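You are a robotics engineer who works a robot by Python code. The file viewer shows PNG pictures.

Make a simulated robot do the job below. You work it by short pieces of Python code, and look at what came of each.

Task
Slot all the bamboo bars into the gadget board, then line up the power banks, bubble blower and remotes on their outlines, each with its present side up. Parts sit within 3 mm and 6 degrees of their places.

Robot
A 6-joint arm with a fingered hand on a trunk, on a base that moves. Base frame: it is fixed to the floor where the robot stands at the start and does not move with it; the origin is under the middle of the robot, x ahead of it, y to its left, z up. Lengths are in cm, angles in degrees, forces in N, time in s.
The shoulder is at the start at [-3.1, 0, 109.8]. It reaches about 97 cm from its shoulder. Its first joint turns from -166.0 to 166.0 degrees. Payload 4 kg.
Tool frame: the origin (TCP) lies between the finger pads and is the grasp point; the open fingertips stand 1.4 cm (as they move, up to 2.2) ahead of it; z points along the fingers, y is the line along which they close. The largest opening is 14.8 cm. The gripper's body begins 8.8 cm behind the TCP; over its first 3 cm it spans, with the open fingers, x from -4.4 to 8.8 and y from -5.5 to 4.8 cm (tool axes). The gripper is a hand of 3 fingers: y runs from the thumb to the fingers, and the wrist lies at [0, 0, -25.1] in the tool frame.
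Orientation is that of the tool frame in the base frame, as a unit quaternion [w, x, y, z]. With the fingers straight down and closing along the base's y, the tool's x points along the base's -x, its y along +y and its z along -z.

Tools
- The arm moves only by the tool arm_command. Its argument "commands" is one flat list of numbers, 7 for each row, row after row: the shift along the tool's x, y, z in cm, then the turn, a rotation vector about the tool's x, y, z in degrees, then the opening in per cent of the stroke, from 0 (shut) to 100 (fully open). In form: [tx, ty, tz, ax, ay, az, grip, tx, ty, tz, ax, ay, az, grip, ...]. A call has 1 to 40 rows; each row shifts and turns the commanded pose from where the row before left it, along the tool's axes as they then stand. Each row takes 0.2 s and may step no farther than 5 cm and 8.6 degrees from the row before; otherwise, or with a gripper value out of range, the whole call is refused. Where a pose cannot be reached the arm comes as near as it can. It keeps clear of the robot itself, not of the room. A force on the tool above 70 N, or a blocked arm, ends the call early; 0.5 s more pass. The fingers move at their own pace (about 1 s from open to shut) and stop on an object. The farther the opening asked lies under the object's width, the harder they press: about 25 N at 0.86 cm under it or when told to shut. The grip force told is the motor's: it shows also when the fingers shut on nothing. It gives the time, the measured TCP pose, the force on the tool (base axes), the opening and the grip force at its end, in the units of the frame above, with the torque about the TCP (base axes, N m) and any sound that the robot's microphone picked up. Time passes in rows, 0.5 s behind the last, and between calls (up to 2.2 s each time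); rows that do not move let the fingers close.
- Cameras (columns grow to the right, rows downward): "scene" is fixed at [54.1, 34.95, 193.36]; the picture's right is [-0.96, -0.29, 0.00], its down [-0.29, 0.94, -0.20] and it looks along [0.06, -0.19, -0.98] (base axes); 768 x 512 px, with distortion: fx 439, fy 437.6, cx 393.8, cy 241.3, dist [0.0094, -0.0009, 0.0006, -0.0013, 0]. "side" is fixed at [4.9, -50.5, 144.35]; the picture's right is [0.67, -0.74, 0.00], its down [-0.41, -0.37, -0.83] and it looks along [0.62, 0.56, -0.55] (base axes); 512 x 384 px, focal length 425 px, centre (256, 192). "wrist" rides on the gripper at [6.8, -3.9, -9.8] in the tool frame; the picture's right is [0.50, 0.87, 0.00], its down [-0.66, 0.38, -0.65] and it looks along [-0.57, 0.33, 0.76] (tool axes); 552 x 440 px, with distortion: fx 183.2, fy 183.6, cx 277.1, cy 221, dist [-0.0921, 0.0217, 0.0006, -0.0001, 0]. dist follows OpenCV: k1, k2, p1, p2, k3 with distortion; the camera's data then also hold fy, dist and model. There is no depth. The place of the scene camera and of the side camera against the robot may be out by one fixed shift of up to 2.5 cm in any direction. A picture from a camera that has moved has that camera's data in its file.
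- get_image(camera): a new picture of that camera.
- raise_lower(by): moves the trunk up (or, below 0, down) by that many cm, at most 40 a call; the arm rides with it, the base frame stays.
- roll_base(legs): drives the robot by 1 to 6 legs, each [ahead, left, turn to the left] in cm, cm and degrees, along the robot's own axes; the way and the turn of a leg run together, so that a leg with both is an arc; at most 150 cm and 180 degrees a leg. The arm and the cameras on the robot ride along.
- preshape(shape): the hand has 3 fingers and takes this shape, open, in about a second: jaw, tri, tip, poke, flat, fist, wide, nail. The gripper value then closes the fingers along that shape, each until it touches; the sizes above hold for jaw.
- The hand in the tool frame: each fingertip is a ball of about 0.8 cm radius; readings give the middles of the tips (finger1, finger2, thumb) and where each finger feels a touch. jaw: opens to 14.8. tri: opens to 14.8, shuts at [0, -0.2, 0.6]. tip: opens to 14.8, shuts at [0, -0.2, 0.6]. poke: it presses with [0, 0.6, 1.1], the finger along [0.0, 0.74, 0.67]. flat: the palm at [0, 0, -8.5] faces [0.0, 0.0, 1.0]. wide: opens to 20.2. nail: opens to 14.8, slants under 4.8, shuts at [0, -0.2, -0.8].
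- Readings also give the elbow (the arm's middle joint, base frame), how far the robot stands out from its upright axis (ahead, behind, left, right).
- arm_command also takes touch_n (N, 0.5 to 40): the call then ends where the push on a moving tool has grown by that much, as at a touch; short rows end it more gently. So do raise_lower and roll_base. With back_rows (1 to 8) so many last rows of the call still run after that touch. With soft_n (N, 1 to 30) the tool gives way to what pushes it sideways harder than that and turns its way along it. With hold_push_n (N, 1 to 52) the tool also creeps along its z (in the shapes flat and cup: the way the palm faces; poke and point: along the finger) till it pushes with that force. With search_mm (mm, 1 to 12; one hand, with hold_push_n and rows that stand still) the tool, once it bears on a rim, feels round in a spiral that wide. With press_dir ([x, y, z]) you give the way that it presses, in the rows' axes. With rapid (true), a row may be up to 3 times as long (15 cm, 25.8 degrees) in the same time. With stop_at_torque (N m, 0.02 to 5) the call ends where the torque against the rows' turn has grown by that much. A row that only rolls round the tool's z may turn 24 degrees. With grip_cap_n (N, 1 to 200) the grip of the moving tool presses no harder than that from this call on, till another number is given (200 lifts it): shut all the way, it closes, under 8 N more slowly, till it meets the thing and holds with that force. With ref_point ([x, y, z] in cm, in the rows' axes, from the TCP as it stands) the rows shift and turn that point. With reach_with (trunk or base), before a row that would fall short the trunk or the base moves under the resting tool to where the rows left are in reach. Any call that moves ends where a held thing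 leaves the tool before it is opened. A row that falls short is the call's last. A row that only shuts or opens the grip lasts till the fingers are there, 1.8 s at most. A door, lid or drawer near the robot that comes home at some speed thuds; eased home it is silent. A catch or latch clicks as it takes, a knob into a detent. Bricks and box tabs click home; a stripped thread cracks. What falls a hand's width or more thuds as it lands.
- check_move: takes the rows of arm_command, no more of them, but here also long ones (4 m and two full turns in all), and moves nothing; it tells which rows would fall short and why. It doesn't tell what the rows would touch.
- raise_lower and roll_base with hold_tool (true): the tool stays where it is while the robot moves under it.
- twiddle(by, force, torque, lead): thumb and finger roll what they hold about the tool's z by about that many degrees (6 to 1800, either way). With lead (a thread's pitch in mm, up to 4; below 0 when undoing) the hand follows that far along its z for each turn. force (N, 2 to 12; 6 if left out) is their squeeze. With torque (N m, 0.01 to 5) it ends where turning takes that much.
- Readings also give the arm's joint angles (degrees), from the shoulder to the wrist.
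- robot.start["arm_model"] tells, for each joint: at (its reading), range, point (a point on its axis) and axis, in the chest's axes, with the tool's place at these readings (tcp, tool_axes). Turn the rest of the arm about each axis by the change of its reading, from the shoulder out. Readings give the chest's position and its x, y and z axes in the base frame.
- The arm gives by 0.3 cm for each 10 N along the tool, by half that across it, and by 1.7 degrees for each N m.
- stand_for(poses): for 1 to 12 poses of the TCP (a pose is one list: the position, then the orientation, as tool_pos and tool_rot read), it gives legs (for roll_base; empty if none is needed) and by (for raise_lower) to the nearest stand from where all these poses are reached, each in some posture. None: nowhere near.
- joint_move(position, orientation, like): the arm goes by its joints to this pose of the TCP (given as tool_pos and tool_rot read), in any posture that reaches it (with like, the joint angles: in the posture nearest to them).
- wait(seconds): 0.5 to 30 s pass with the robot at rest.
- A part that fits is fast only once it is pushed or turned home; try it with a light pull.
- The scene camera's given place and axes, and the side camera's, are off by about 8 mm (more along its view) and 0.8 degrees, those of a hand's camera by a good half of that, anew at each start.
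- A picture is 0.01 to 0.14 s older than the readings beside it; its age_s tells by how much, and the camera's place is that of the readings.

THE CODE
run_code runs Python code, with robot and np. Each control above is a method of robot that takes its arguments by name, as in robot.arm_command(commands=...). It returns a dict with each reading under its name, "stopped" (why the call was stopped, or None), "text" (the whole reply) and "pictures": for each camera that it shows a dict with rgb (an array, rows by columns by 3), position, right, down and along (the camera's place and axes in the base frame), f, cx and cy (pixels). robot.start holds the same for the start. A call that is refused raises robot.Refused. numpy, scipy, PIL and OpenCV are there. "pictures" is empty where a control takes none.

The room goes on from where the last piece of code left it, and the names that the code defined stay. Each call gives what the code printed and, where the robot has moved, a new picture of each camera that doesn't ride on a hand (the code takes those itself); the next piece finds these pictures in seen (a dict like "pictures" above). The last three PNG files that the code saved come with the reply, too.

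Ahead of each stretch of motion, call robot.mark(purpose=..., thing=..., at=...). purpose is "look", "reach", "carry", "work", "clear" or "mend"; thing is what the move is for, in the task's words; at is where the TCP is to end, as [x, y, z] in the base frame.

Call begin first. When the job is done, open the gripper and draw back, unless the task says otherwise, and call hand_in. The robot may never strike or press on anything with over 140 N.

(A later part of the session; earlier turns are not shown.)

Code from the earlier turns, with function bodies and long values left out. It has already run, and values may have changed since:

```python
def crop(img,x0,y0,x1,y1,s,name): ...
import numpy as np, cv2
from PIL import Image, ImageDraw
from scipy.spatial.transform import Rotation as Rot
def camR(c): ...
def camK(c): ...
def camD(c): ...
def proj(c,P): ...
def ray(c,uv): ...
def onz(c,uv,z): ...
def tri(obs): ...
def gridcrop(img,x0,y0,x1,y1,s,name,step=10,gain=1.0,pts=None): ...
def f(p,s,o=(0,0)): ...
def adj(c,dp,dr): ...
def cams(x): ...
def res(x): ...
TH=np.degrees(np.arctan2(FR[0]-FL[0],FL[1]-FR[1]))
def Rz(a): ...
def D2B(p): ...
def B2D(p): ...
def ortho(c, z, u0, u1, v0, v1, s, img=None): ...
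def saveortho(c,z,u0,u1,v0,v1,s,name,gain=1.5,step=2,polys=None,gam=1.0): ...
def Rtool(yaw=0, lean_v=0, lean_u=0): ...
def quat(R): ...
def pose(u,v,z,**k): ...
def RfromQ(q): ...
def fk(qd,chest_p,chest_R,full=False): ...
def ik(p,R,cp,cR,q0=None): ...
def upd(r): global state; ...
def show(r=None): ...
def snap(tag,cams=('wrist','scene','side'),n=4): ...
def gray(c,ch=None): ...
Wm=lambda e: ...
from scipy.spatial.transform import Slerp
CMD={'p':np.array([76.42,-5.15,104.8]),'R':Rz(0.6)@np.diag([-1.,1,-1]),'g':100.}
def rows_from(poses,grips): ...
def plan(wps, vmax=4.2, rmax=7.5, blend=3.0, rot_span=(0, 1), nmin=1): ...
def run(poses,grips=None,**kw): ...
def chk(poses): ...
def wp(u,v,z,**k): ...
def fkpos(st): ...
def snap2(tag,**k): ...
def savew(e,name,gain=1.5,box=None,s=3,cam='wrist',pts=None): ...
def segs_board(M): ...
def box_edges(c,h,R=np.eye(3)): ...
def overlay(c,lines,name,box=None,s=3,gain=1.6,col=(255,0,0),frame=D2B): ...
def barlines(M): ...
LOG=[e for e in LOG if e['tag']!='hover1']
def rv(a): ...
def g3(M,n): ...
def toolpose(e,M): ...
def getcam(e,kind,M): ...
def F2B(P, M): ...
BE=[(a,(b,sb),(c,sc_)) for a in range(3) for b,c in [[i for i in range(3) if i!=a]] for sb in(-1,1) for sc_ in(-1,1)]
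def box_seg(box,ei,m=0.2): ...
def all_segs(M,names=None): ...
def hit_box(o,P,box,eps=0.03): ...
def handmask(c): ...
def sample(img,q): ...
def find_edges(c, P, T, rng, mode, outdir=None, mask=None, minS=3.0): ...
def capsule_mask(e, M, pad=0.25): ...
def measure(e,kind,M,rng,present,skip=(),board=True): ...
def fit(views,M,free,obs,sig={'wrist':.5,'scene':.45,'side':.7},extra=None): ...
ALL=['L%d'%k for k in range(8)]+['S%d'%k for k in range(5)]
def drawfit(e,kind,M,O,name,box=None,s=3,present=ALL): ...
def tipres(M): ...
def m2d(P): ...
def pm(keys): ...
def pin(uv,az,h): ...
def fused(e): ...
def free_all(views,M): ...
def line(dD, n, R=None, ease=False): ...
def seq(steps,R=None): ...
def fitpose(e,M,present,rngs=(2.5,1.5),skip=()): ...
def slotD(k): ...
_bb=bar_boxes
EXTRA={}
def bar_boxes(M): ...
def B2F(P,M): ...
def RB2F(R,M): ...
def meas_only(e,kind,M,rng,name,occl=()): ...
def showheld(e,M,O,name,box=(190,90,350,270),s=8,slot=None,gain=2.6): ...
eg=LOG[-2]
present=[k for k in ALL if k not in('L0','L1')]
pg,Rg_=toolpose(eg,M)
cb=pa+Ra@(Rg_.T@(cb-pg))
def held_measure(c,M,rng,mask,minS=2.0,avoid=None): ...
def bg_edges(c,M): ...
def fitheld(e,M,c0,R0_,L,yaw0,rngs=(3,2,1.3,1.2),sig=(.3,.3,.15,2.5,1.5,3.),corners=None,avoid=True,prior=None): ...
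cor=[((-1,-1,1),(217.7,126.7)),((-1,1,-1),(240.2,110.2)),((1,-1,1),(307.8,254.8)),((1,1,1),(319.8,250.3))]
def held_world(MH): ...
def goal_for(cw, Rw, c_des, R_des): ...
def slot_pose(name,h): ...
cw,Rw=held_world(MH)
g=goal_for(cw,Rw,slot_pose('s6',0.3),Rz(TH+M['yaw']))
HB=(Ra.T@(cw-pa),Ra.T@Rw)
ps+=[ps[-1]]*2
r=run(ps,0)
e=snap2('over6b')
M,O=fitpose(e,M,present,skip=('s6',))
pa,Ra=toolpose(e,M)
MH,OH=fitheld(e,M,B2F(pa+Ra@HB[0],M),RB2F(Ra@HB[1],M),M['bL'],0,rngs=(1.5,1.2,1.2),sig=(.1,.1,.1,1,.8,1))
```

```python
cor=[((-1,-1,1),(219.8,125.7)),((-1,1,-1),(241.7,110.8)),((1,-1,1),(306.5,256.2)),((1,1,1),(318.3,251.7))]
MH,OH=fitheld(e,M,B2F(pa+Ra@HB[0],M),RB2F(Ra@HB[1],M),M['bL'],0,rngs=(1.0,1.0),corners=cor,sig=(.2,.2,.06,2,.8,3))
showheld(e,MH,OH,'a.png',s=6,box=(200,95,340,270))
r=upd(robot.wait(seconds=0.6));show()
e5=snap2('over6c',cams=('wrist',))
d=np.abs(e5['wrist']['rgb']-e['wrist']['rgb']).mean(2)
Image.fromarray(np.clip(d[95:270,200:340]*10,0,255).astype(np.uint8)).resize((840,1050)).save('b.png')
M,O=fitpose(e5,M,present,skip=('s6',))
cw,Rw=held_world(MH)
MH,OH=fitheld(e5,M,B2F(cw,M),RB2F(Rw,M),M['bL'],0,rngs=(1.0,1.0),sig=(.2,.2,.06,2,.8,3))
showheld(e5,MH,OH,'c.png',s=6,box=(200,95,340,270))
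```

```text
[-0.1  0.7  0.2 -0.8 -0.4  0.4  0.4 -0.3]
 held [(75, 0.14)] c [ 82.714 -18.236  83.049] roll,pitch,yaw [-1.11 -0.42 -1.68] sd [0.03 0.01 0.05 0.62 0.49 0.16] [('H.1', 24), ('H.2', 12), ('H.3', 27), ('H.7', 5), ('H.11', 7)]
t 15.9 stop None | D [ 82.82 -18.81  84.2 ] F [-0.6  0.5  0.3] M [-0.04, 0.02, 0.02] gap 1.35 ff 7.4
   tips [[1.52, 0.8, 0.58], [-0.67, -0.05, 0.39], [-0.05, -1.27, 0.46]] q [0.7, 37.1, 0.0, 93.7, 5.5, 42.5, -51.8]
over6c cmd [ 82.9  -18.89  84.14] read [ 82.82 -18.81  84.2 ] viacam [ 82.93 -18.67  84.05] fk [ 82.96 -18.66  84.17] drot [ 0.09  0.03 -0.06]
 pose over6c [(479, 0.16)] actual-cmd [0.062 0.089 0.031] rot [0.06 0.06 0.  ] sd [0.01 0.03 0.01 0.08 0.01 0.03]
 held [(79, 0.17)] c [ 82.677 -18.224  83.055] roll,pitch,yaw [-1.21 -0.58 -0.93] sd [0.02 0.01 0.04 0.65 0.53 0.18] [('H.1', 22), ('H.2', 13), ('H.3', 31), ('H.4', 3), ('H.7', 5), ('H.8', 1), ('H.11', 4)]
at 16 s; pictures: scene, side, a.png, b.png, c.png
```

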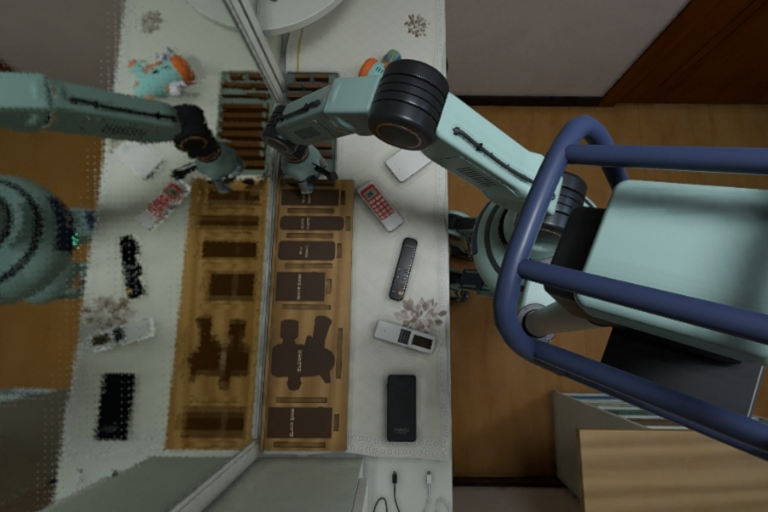

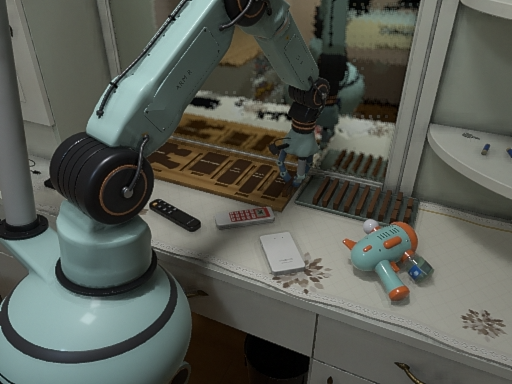

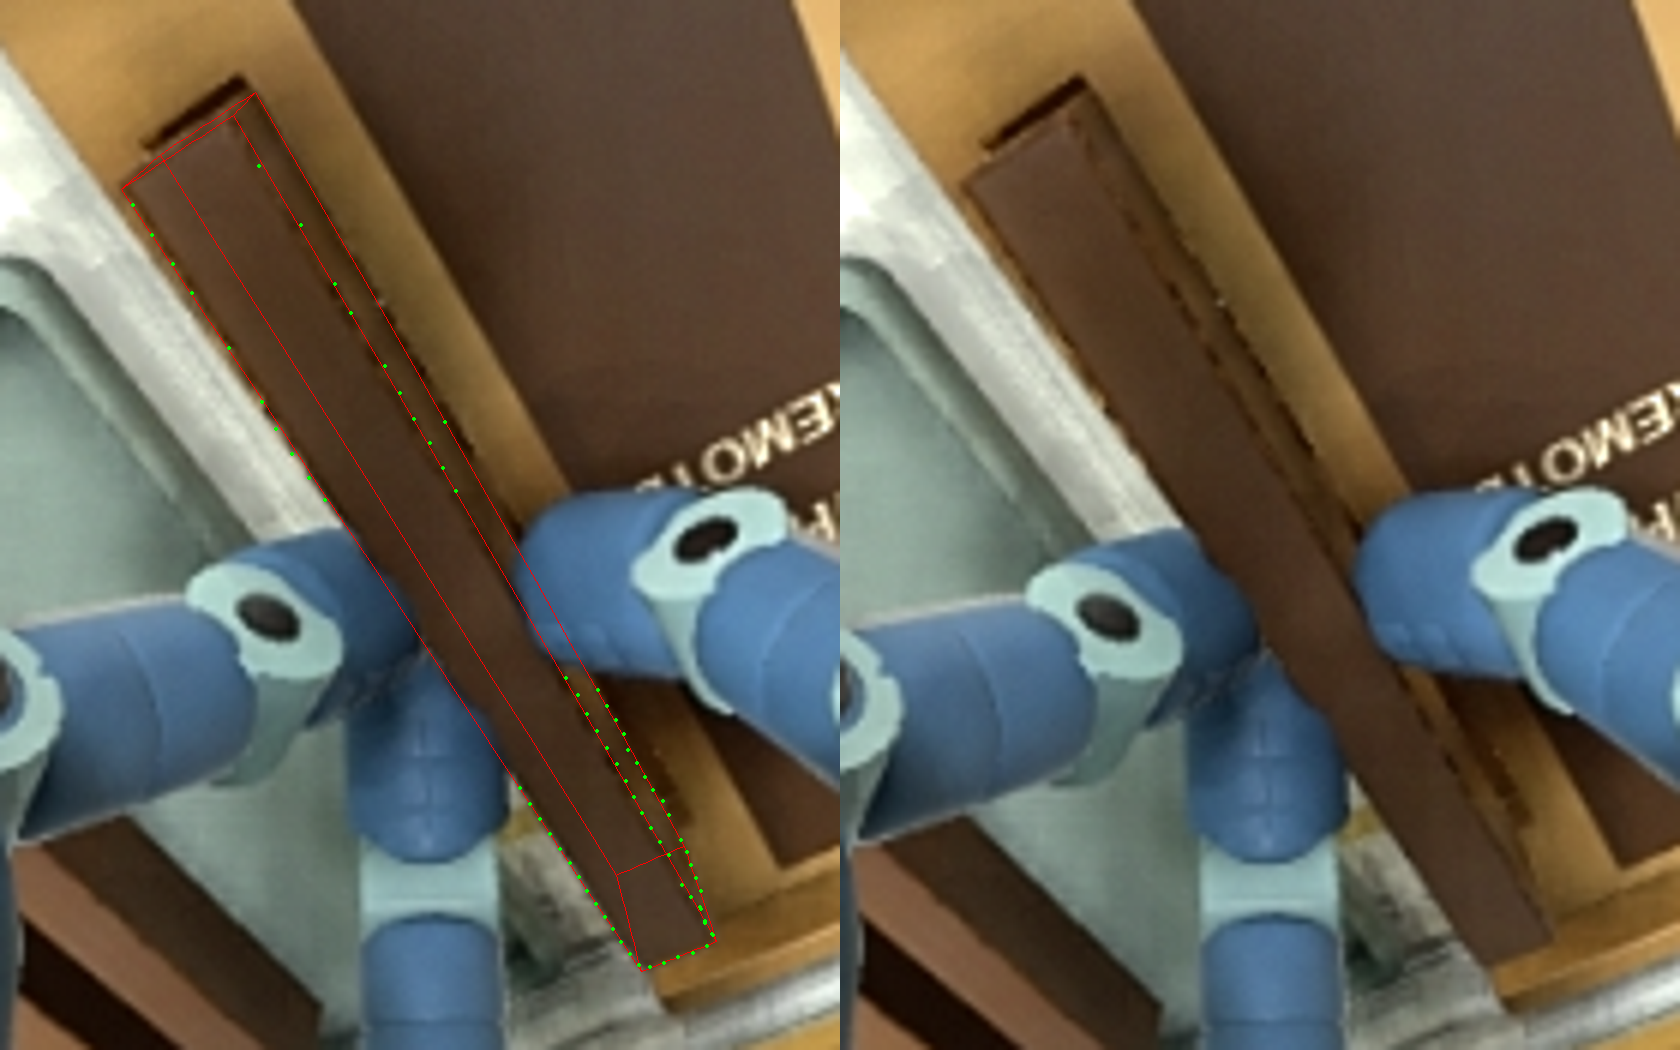

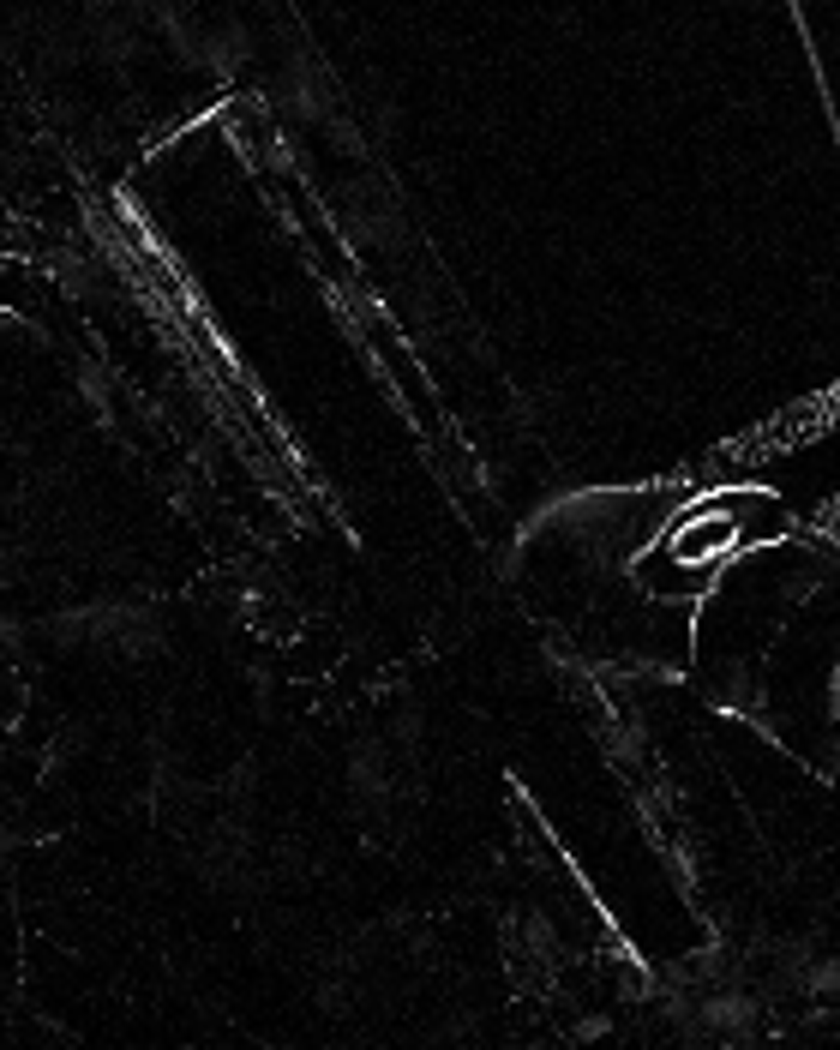

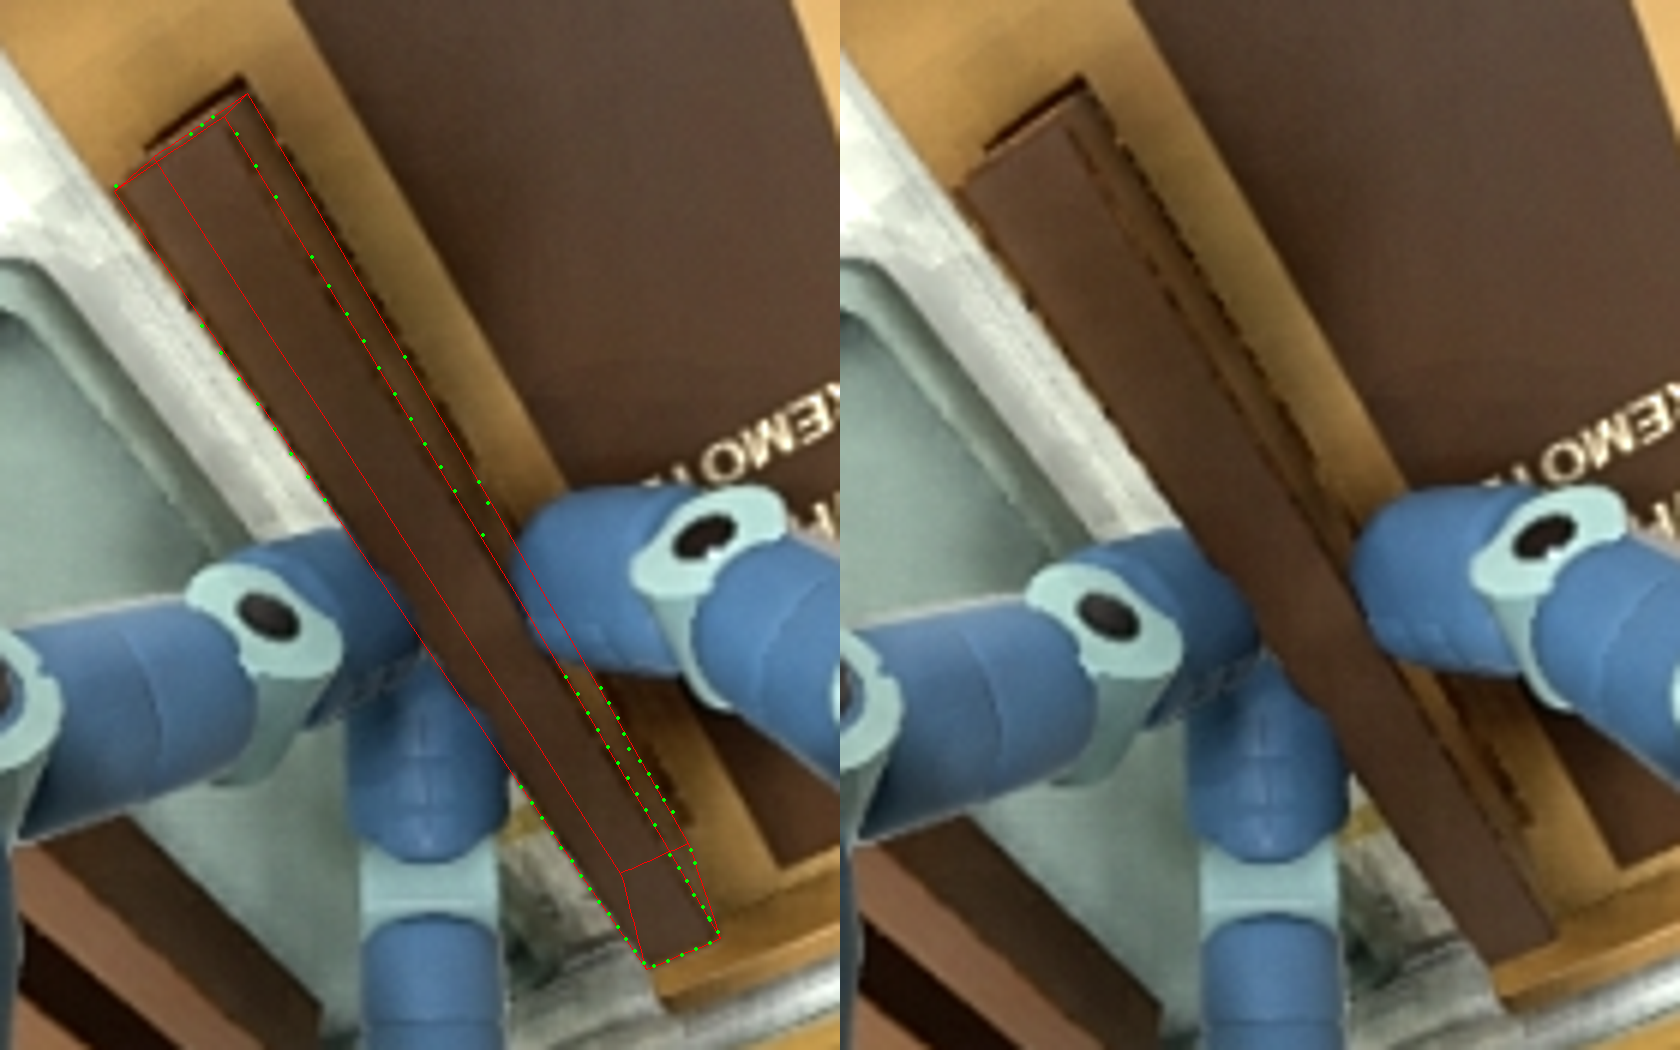

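```python
MH['Hrz']=-1.1
cw,Rw=held_world(MH)
p1,R1=goal_for(cw,Rw,slot_pose('s6',0.18),Rz(TH+M['yaw']))
ps=[(p1,R1),(p1,R1)]+[(p1-[0,0,d],R1) for d in (.12,.24,.36,.5,.65,.8,.88)]
robot.mark(purpose='carry',thing='bamboo bar',at=list(map(float,ps[-1][0])))
r=run(ps,0,touch_n=3);show();print(r.get('touch'),r['text'].split('\n')[0])
e=snap2('ins6')
M,O=fitpose(e,M,present,skip=('s6',))
savew(e,'a.png',2.6,(200,95,340,270),7)
savew(e,'b.png',2.8,(265,160,325,205),18,'side')
```

```text
STOPPED: stopped in row 9: the force on the tool changed by as much as was asked; the commanded pose now lies on the row's line, as far along as the tool got
t 18.3 stop stopped in row 9: the force on the tool changed by as much as was asked; the commanded pose now lies on the row's line, as far along as the tool got | D [ 82.95 -18.73  83.62] F [0.2 0.  1.7] M [0.0, 0.0, -0.06] gap 1.51 ff 7.0
   tips [[1.59, 0.74, 0.59], [-0.71, 0.13, 0.29], [0.05, -1.05, 0.22]] q [1.1, 38.2, 0.0, 92.8, 6.7, 43.2, -54.0]
[[1.11, 0.48, 0.51], [-0.16, 0.19, 0.47], [0.29, -0.76, 0.42]] time_s: 18.3
ins6 cmd [ 82.95 -18.73  83.62] read [ 82.95 -18.73  83.62] viacam [ 82.74 -18.71  83.64] fk [ 82.96 -18.69  83.56] drot [0. 0. 0.]
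 pose ins6 [(490, 0.17)] actual-cmd [-0.02  -0.091 -0.084] rot [-0.14  0.15  0.03] sd [0.01 0.02 0.01 0.08 0.01 0.03]
at 18 s; pictures: scene, side, a.png, b.png
```

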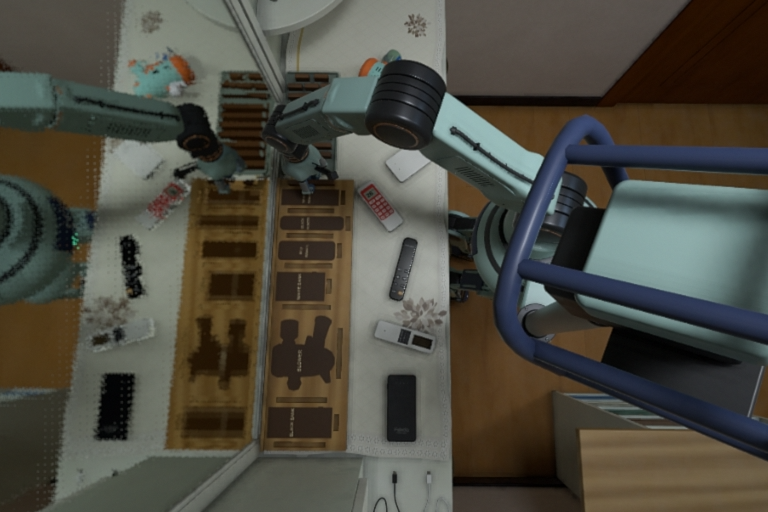

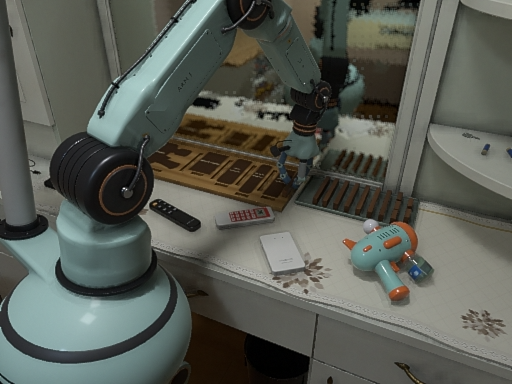

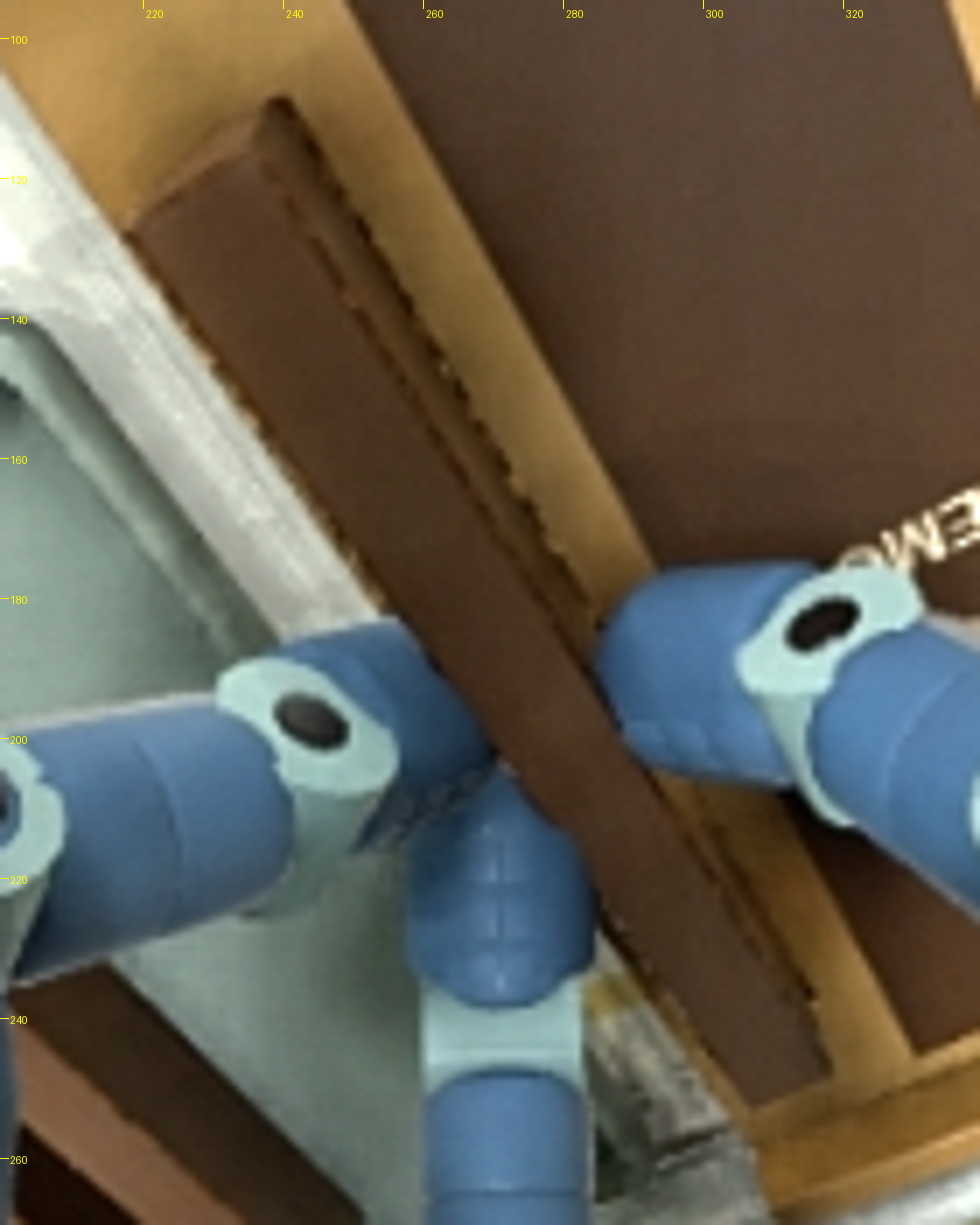

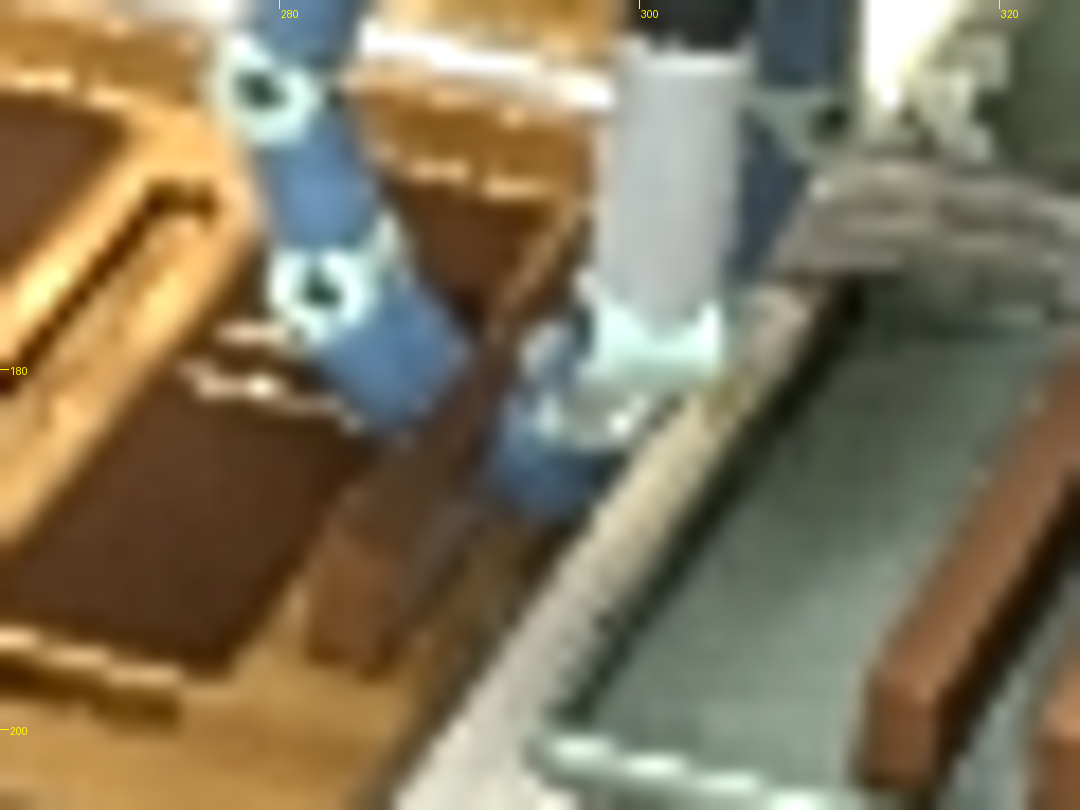

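```python
cor=[((-1,-1,1),(218.1,127.8)),((1,-1,1),(306.9,253.1)),((1,1,1),(318.4,247.9))]
def ends(MH):
    c,h,R=bar_boxes(MH)['H']
    print('  bottom ends',[np.round(c+R@(h*[s,0,-1]),3) for s in(-1,1)])
MH,OH=fitheld(e,M,np.array([M['su'],M['sv6'],M['zb']+M['bh']/2-.3]),np.eye(3),M['bL'],0,rngs=(1.2,1.0,1.0),corners=cor,sig=(.2,.1,.3,4,3,1))
ends(MH);print('slot ends',M['su']-M['sL']/2,M['su']+M['sL']/2,M['sv6'],M['zb'])
showheld(e,MH,OH,'a.png',s=6,box=(200,95,340,270))
overlay(getcam(LOG[1],'side',M)|{'rgb':e['side']['rgb']},box_edges(*bar_boxes(MH)['H']),'b.png',(265,160,325,205),18,gain=2.8,frame=lambda P:F2B(P,M))
```

```text
[ 0.  -0.1 -0.4 -0.   0.6  0.1]
 held [(57, 0.25)] c [ 82.569 -18.18   82.421] roll,pitch,yaw [ 1.66  3.19 -0.1 ] sd [0.02 0.02 0.11 0.93 0.94 0.22] [('H.1', 16), ('H.2', 1), ('H.3', 28), ('H.5', 1), ('H.7', 4), ('H.8', 2), ('H.11', 5)]
  bottom ends [array([ 76.563, -18.145,  81.722]), array([ 88.46 , -18.156,  81.058])]
slot ends 76.53915847571596 88.57357214639077 -18.170262281842497 81.79060866456759
at 18 s; pictures: a.png, b.png
```

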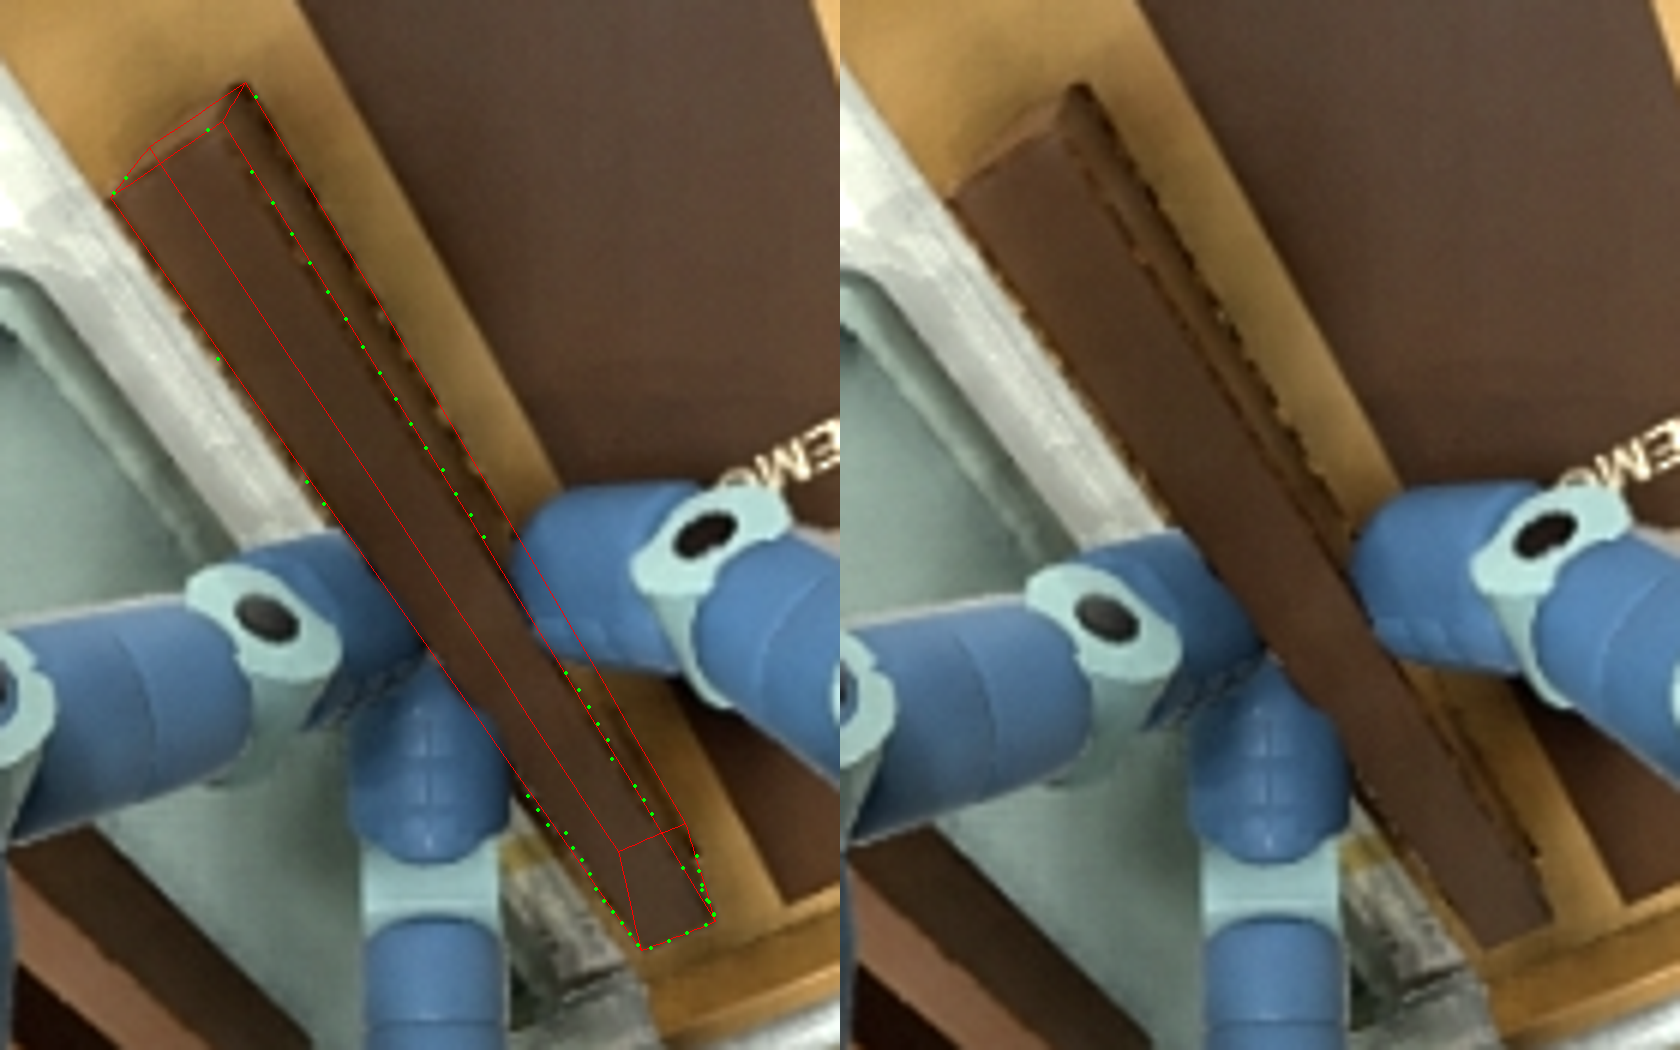

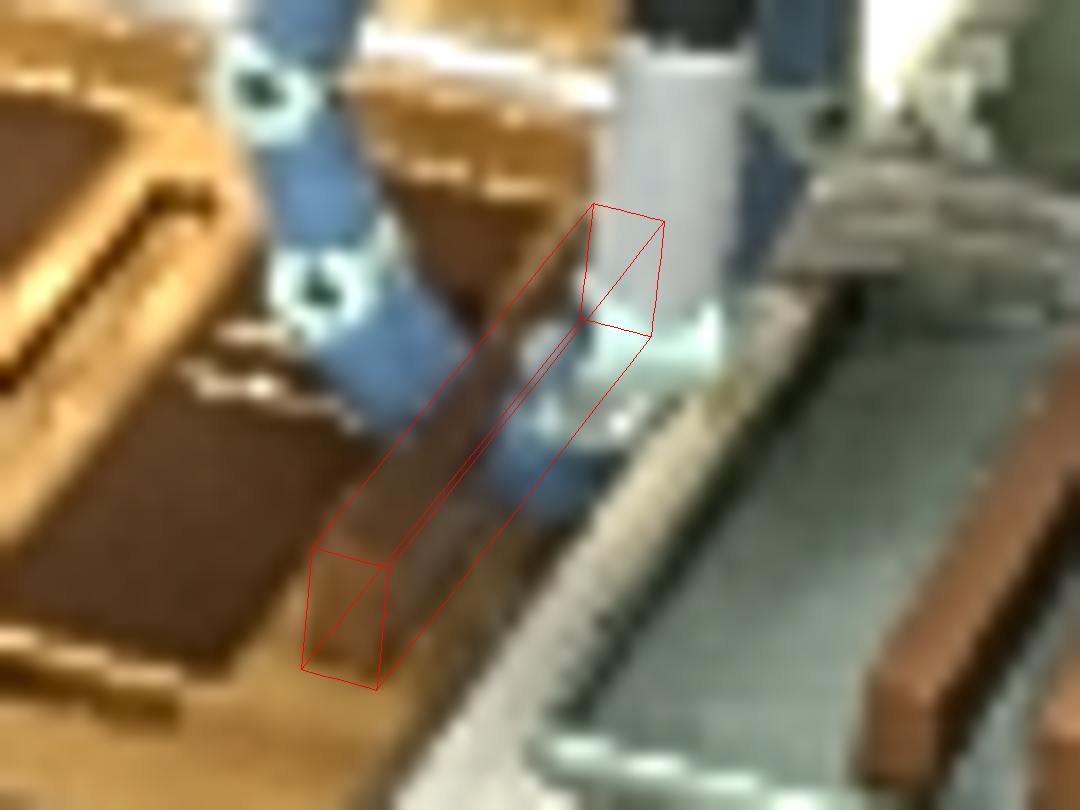

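```python
def run(poses,grips=None,**kw):
    if grips is None: grips=CMD['g']
    if np.isscalar(grips): grips=[grips]*len(poses)
    P=[CMD['p'].copy()]+[p for p,R in poses];Rs=[CMD['R'].copy()]+[R for p,R in poses]
    r=upd(robot.arm_command(commands=rows_from(poses,grips),**kw))
    CMD['p'],CMD['R'],CMD['g']=poses[-1][0].copy(),poses[-1][1].copy(),grips[-1]
    if r['stopped']:
        print('STOPPED:',r['stopped']);m=np.array(r['tool_pos']);best=None
        for i in range(len(P)-1):
            d=P[i+1]-P[i];t=np.clip((m-P[i])@d/max(d@d,1e-9),0,1);q=P[i]+t*d
            if best is None or np.linalg.norm(q-m)<best[0]-1e-6: best=(np.linalg.norm(q-m),q,Slerp([0,1],Rot.from_matrix([Rs[i],Rs[i+1]]))(t).as_matrix(),grips[i])
        CMD['p'],CMD['R'],CMD['g']=best[1:]
    return r
CMD['p']=np.r_[p1[:2],83.52];CMD['R']=R1
ps=seq([(.12,.05,-.05),(.1,.04,-.1),(0,0,-.12),(-.1,-.04,-.1),(0,0,0)])
r=run(ps,0,touch_n=7);show();print(r.get('touch'))
e=snap2('ins6b')
M,O=fitpose(e,M,present,skip=('s6',))
cs=np.array([M['su'],M['sv6'],M['zb']+M['bh']/2-.7])
overlay(getcam(e,'wrist',M),box_edges(cs,np.array([M['bL'],M['bw'],M['bh']])/2),'a.png',(200,95,340,270),7,gain=2.6,frame=lambda P:F2B(P,M))
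savew(e,'b.png',2.8,(265,160,325,205),18,'side')
```

```text
t 19.4 stop None | D [ 83.06 -18.77  83.3 ] F [-0.7  1.1  1.8] M [0.04, 0.0, -0.03] gap 1.51 ff 7.0
   tips [[1.59, 0.74, 0.59], [-0.67, -0.02, 0.26], [0.02, -1.26, 0.37]] q [1.1, 38.7, 0.0, 92.5, 6.7, 43.0, -54.0]
[[1.03, 0.6, 0.83], [-0.23, 0.19, 0.5], [0.28, -0.78, 0.39]]
ins6b cmd [ 82.93 -18.81  83.15] read [ 83.06 -18.77  83.3 ] viacam [ 83.05 -18.68  83.2 ] fk [ 83.05 -18.72  83.22] drot [-0.13 -0.22 -0.17]
 pose ins6b [(479, 0.19)] actual-cmd [ 0.112 -0.011  0.065] rot [-0.09 -0.12 -0.1 ] sd [0.01 0.02 0.01 0.08 0.   0.03]
at 20 s; pictures: scene, side, a.png, b.png
```

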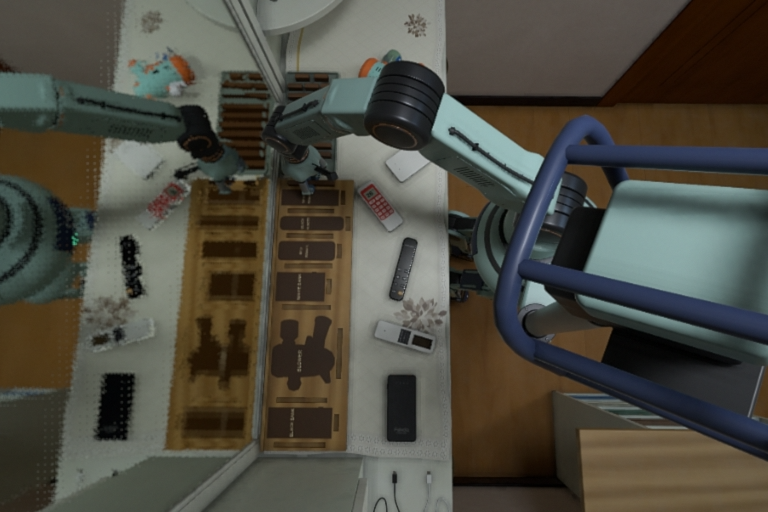

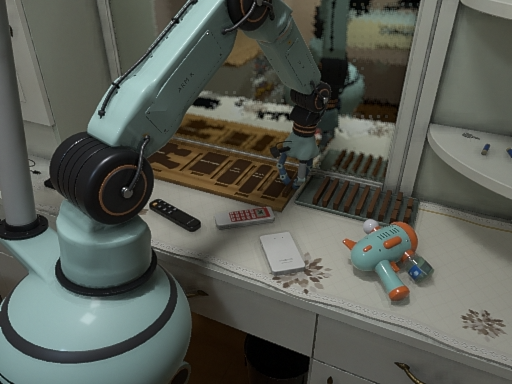

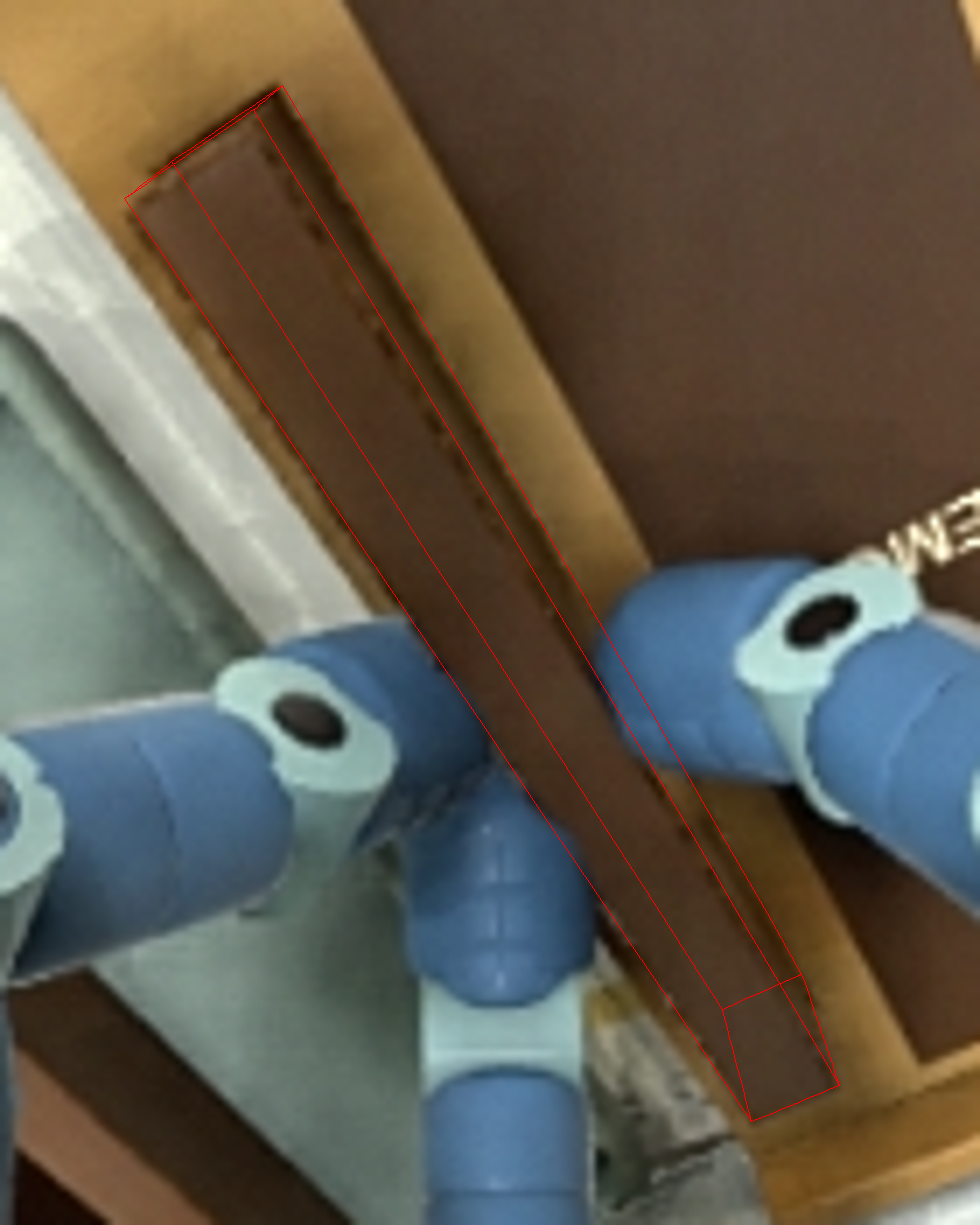

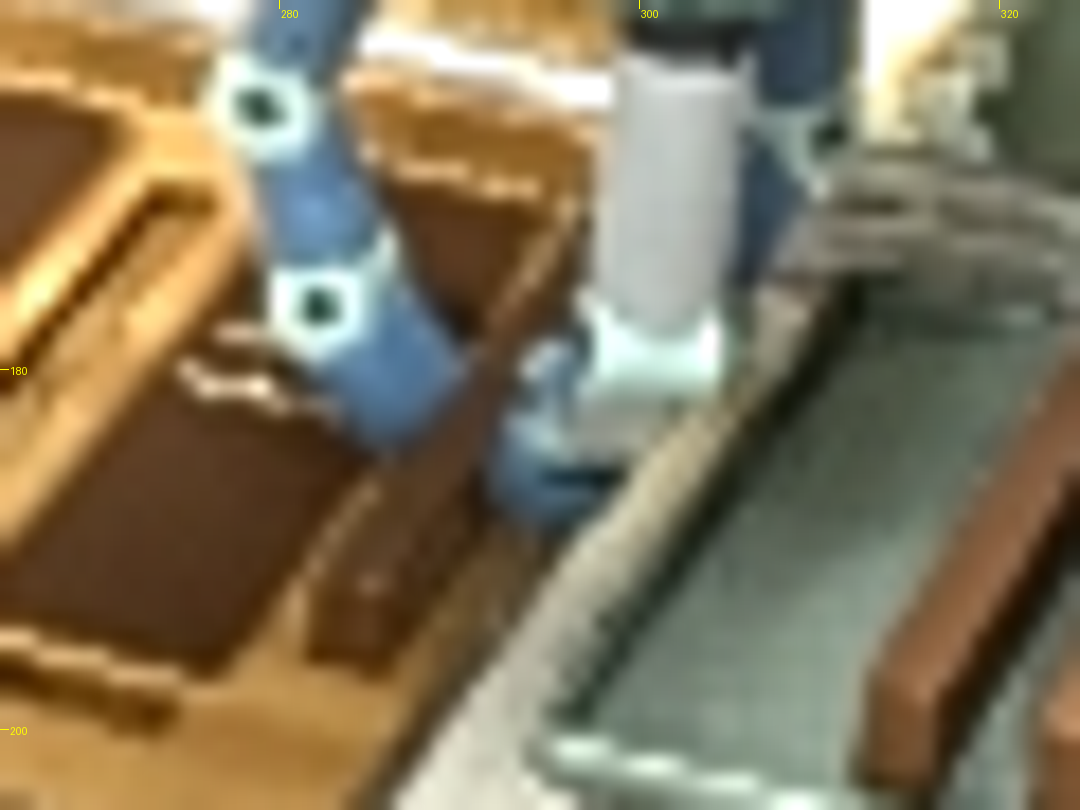

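```python
def seat(name):
    if name[0]=='s': EXTRA['Z'+name]=(np.array([M['su'],M['sv'+name[1]],M['zb']+M['bh']/2-.7]),np.array([M['bL'],M['bw'],M['bh']])/2,np.eye(3))
    else: EXTRA['Z'+name]=(np.array([M['fu'+name[1]],M['fv'+name[1]],M['zb']+M['bh']/2-.7]),np.array([M['bL'] if name=='f0' else M['bS'],M['bw'],M['bh']])/2,Rz(90))
    filled.append(name)
filled=[];seat('s6')
def L(a): return [float(t) for t in a]
M['bdv1']=-.25
b=m2d(bar_boxes(M)['L1'][0]);print(b)
robot.mark(purpose='clear',thing='bamboo bar',at=L(CMD['p']+[0,0,2.5]))
r=run([(CMD['p'],CMD['R'])],17)
c0=B2D(CMD['p'])
ps=plan([(D2B(c0+[0,0,2.6]),CMD['R']),wp(b[0]-.1,b[1]+.6,86.2,yaw=M['yaw']+M['tyaw']),wp(b[0]-.1,b[1]+.6,85.0,yaw=M['yaw']+M['tyaw'])],blend=1.5);ps+=[ps[-1]];print(len(ps),chk(ps))
robot.mark(purpose='reach',thing='bamboo bar',at=L(D2B([b[0]-.1,b[1]+.6,83.2])))
r=run(ps,17);show()
e=snap2('hov2')
present=[k for k in ALL if k not in('L0','L1')]+list(EXTRA)
M,O=fitpose(e,M,present,skip=filled)
def fitbars(e,M,names,present,rngs=(4,2,1.3),sg=.3):
    F={}
    for n in names:
        k=n[1]
        for key,s in ((('bdu'+k,sg),('bdv'+k,sg),('bdy'+k,2.)) if n[0]=='L' else (('Su'+k,sg),('Sv'+k,sg),('Sdy'+k,3.))): F[key]=(M.get(key,0.),s)
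    for rng in rngs:
        O=[o for o in measure(e,'wrist',M,rng,list(set(present)|set(names)),board=False) if o[0].split('.')[0] in names]
        M,st,s_=fit([(e,'wrist')],M,F,[O])
    print(' bars',st,{k:(round(float(M[k]),2),round(float(s_[k]),2)) for k in F})
    return M,O
M,O2=fitbars(e,M,['L1','L2'],present)
drawfit(e,'wrist',M,O+O2,'a.png')
```

```text
[ 84.05597357 -26.1019844   81.92573543]
12 every row is in reach
t 23.1 stop None | D [ 84.05 -25.41  85.08] F [ 0.2  0.4 -0.9] M [0.0, 0.03, 0.0] gap 2.57 ff 0.1
   tips [[1.79, 0.99, 0.7], [-1.78, 1.0, 0.66], [-0.04, -2.01, 0.62]] q [5.4, 38.5, 0.0, 88.5, 1.3, 44.0, -112.5]
hov2 cmd [ 83.96 -25.5   85.  ] read [ 84.05 -25.41  85.08] viacam [ 83.8  -25.33  84.91] fk [ 83.94 -25.39  85.13] drot [ 0.03 -0.23 -0.14]
 pose hov2 [(733, 0.18)] actual-cmd [-0.049  0.035  0.116] rot [-0.   -0.22 -0.07] sd [0.01 0.03 0.01 0.05 0.01 0.01]
 bars [(96, 0.32)] {'bdu1': (-0.05, 0.02), 'bdv1': (-0.31, 0.01), 'bdy1': (-0.2, 0.17), 'bdu2': (0.01, 0.01), 'bdv2': (0.03, 0.02), 'bdy2': (0.12, 0.35)}
at 23 s; pictures: scene, side, a.png
```

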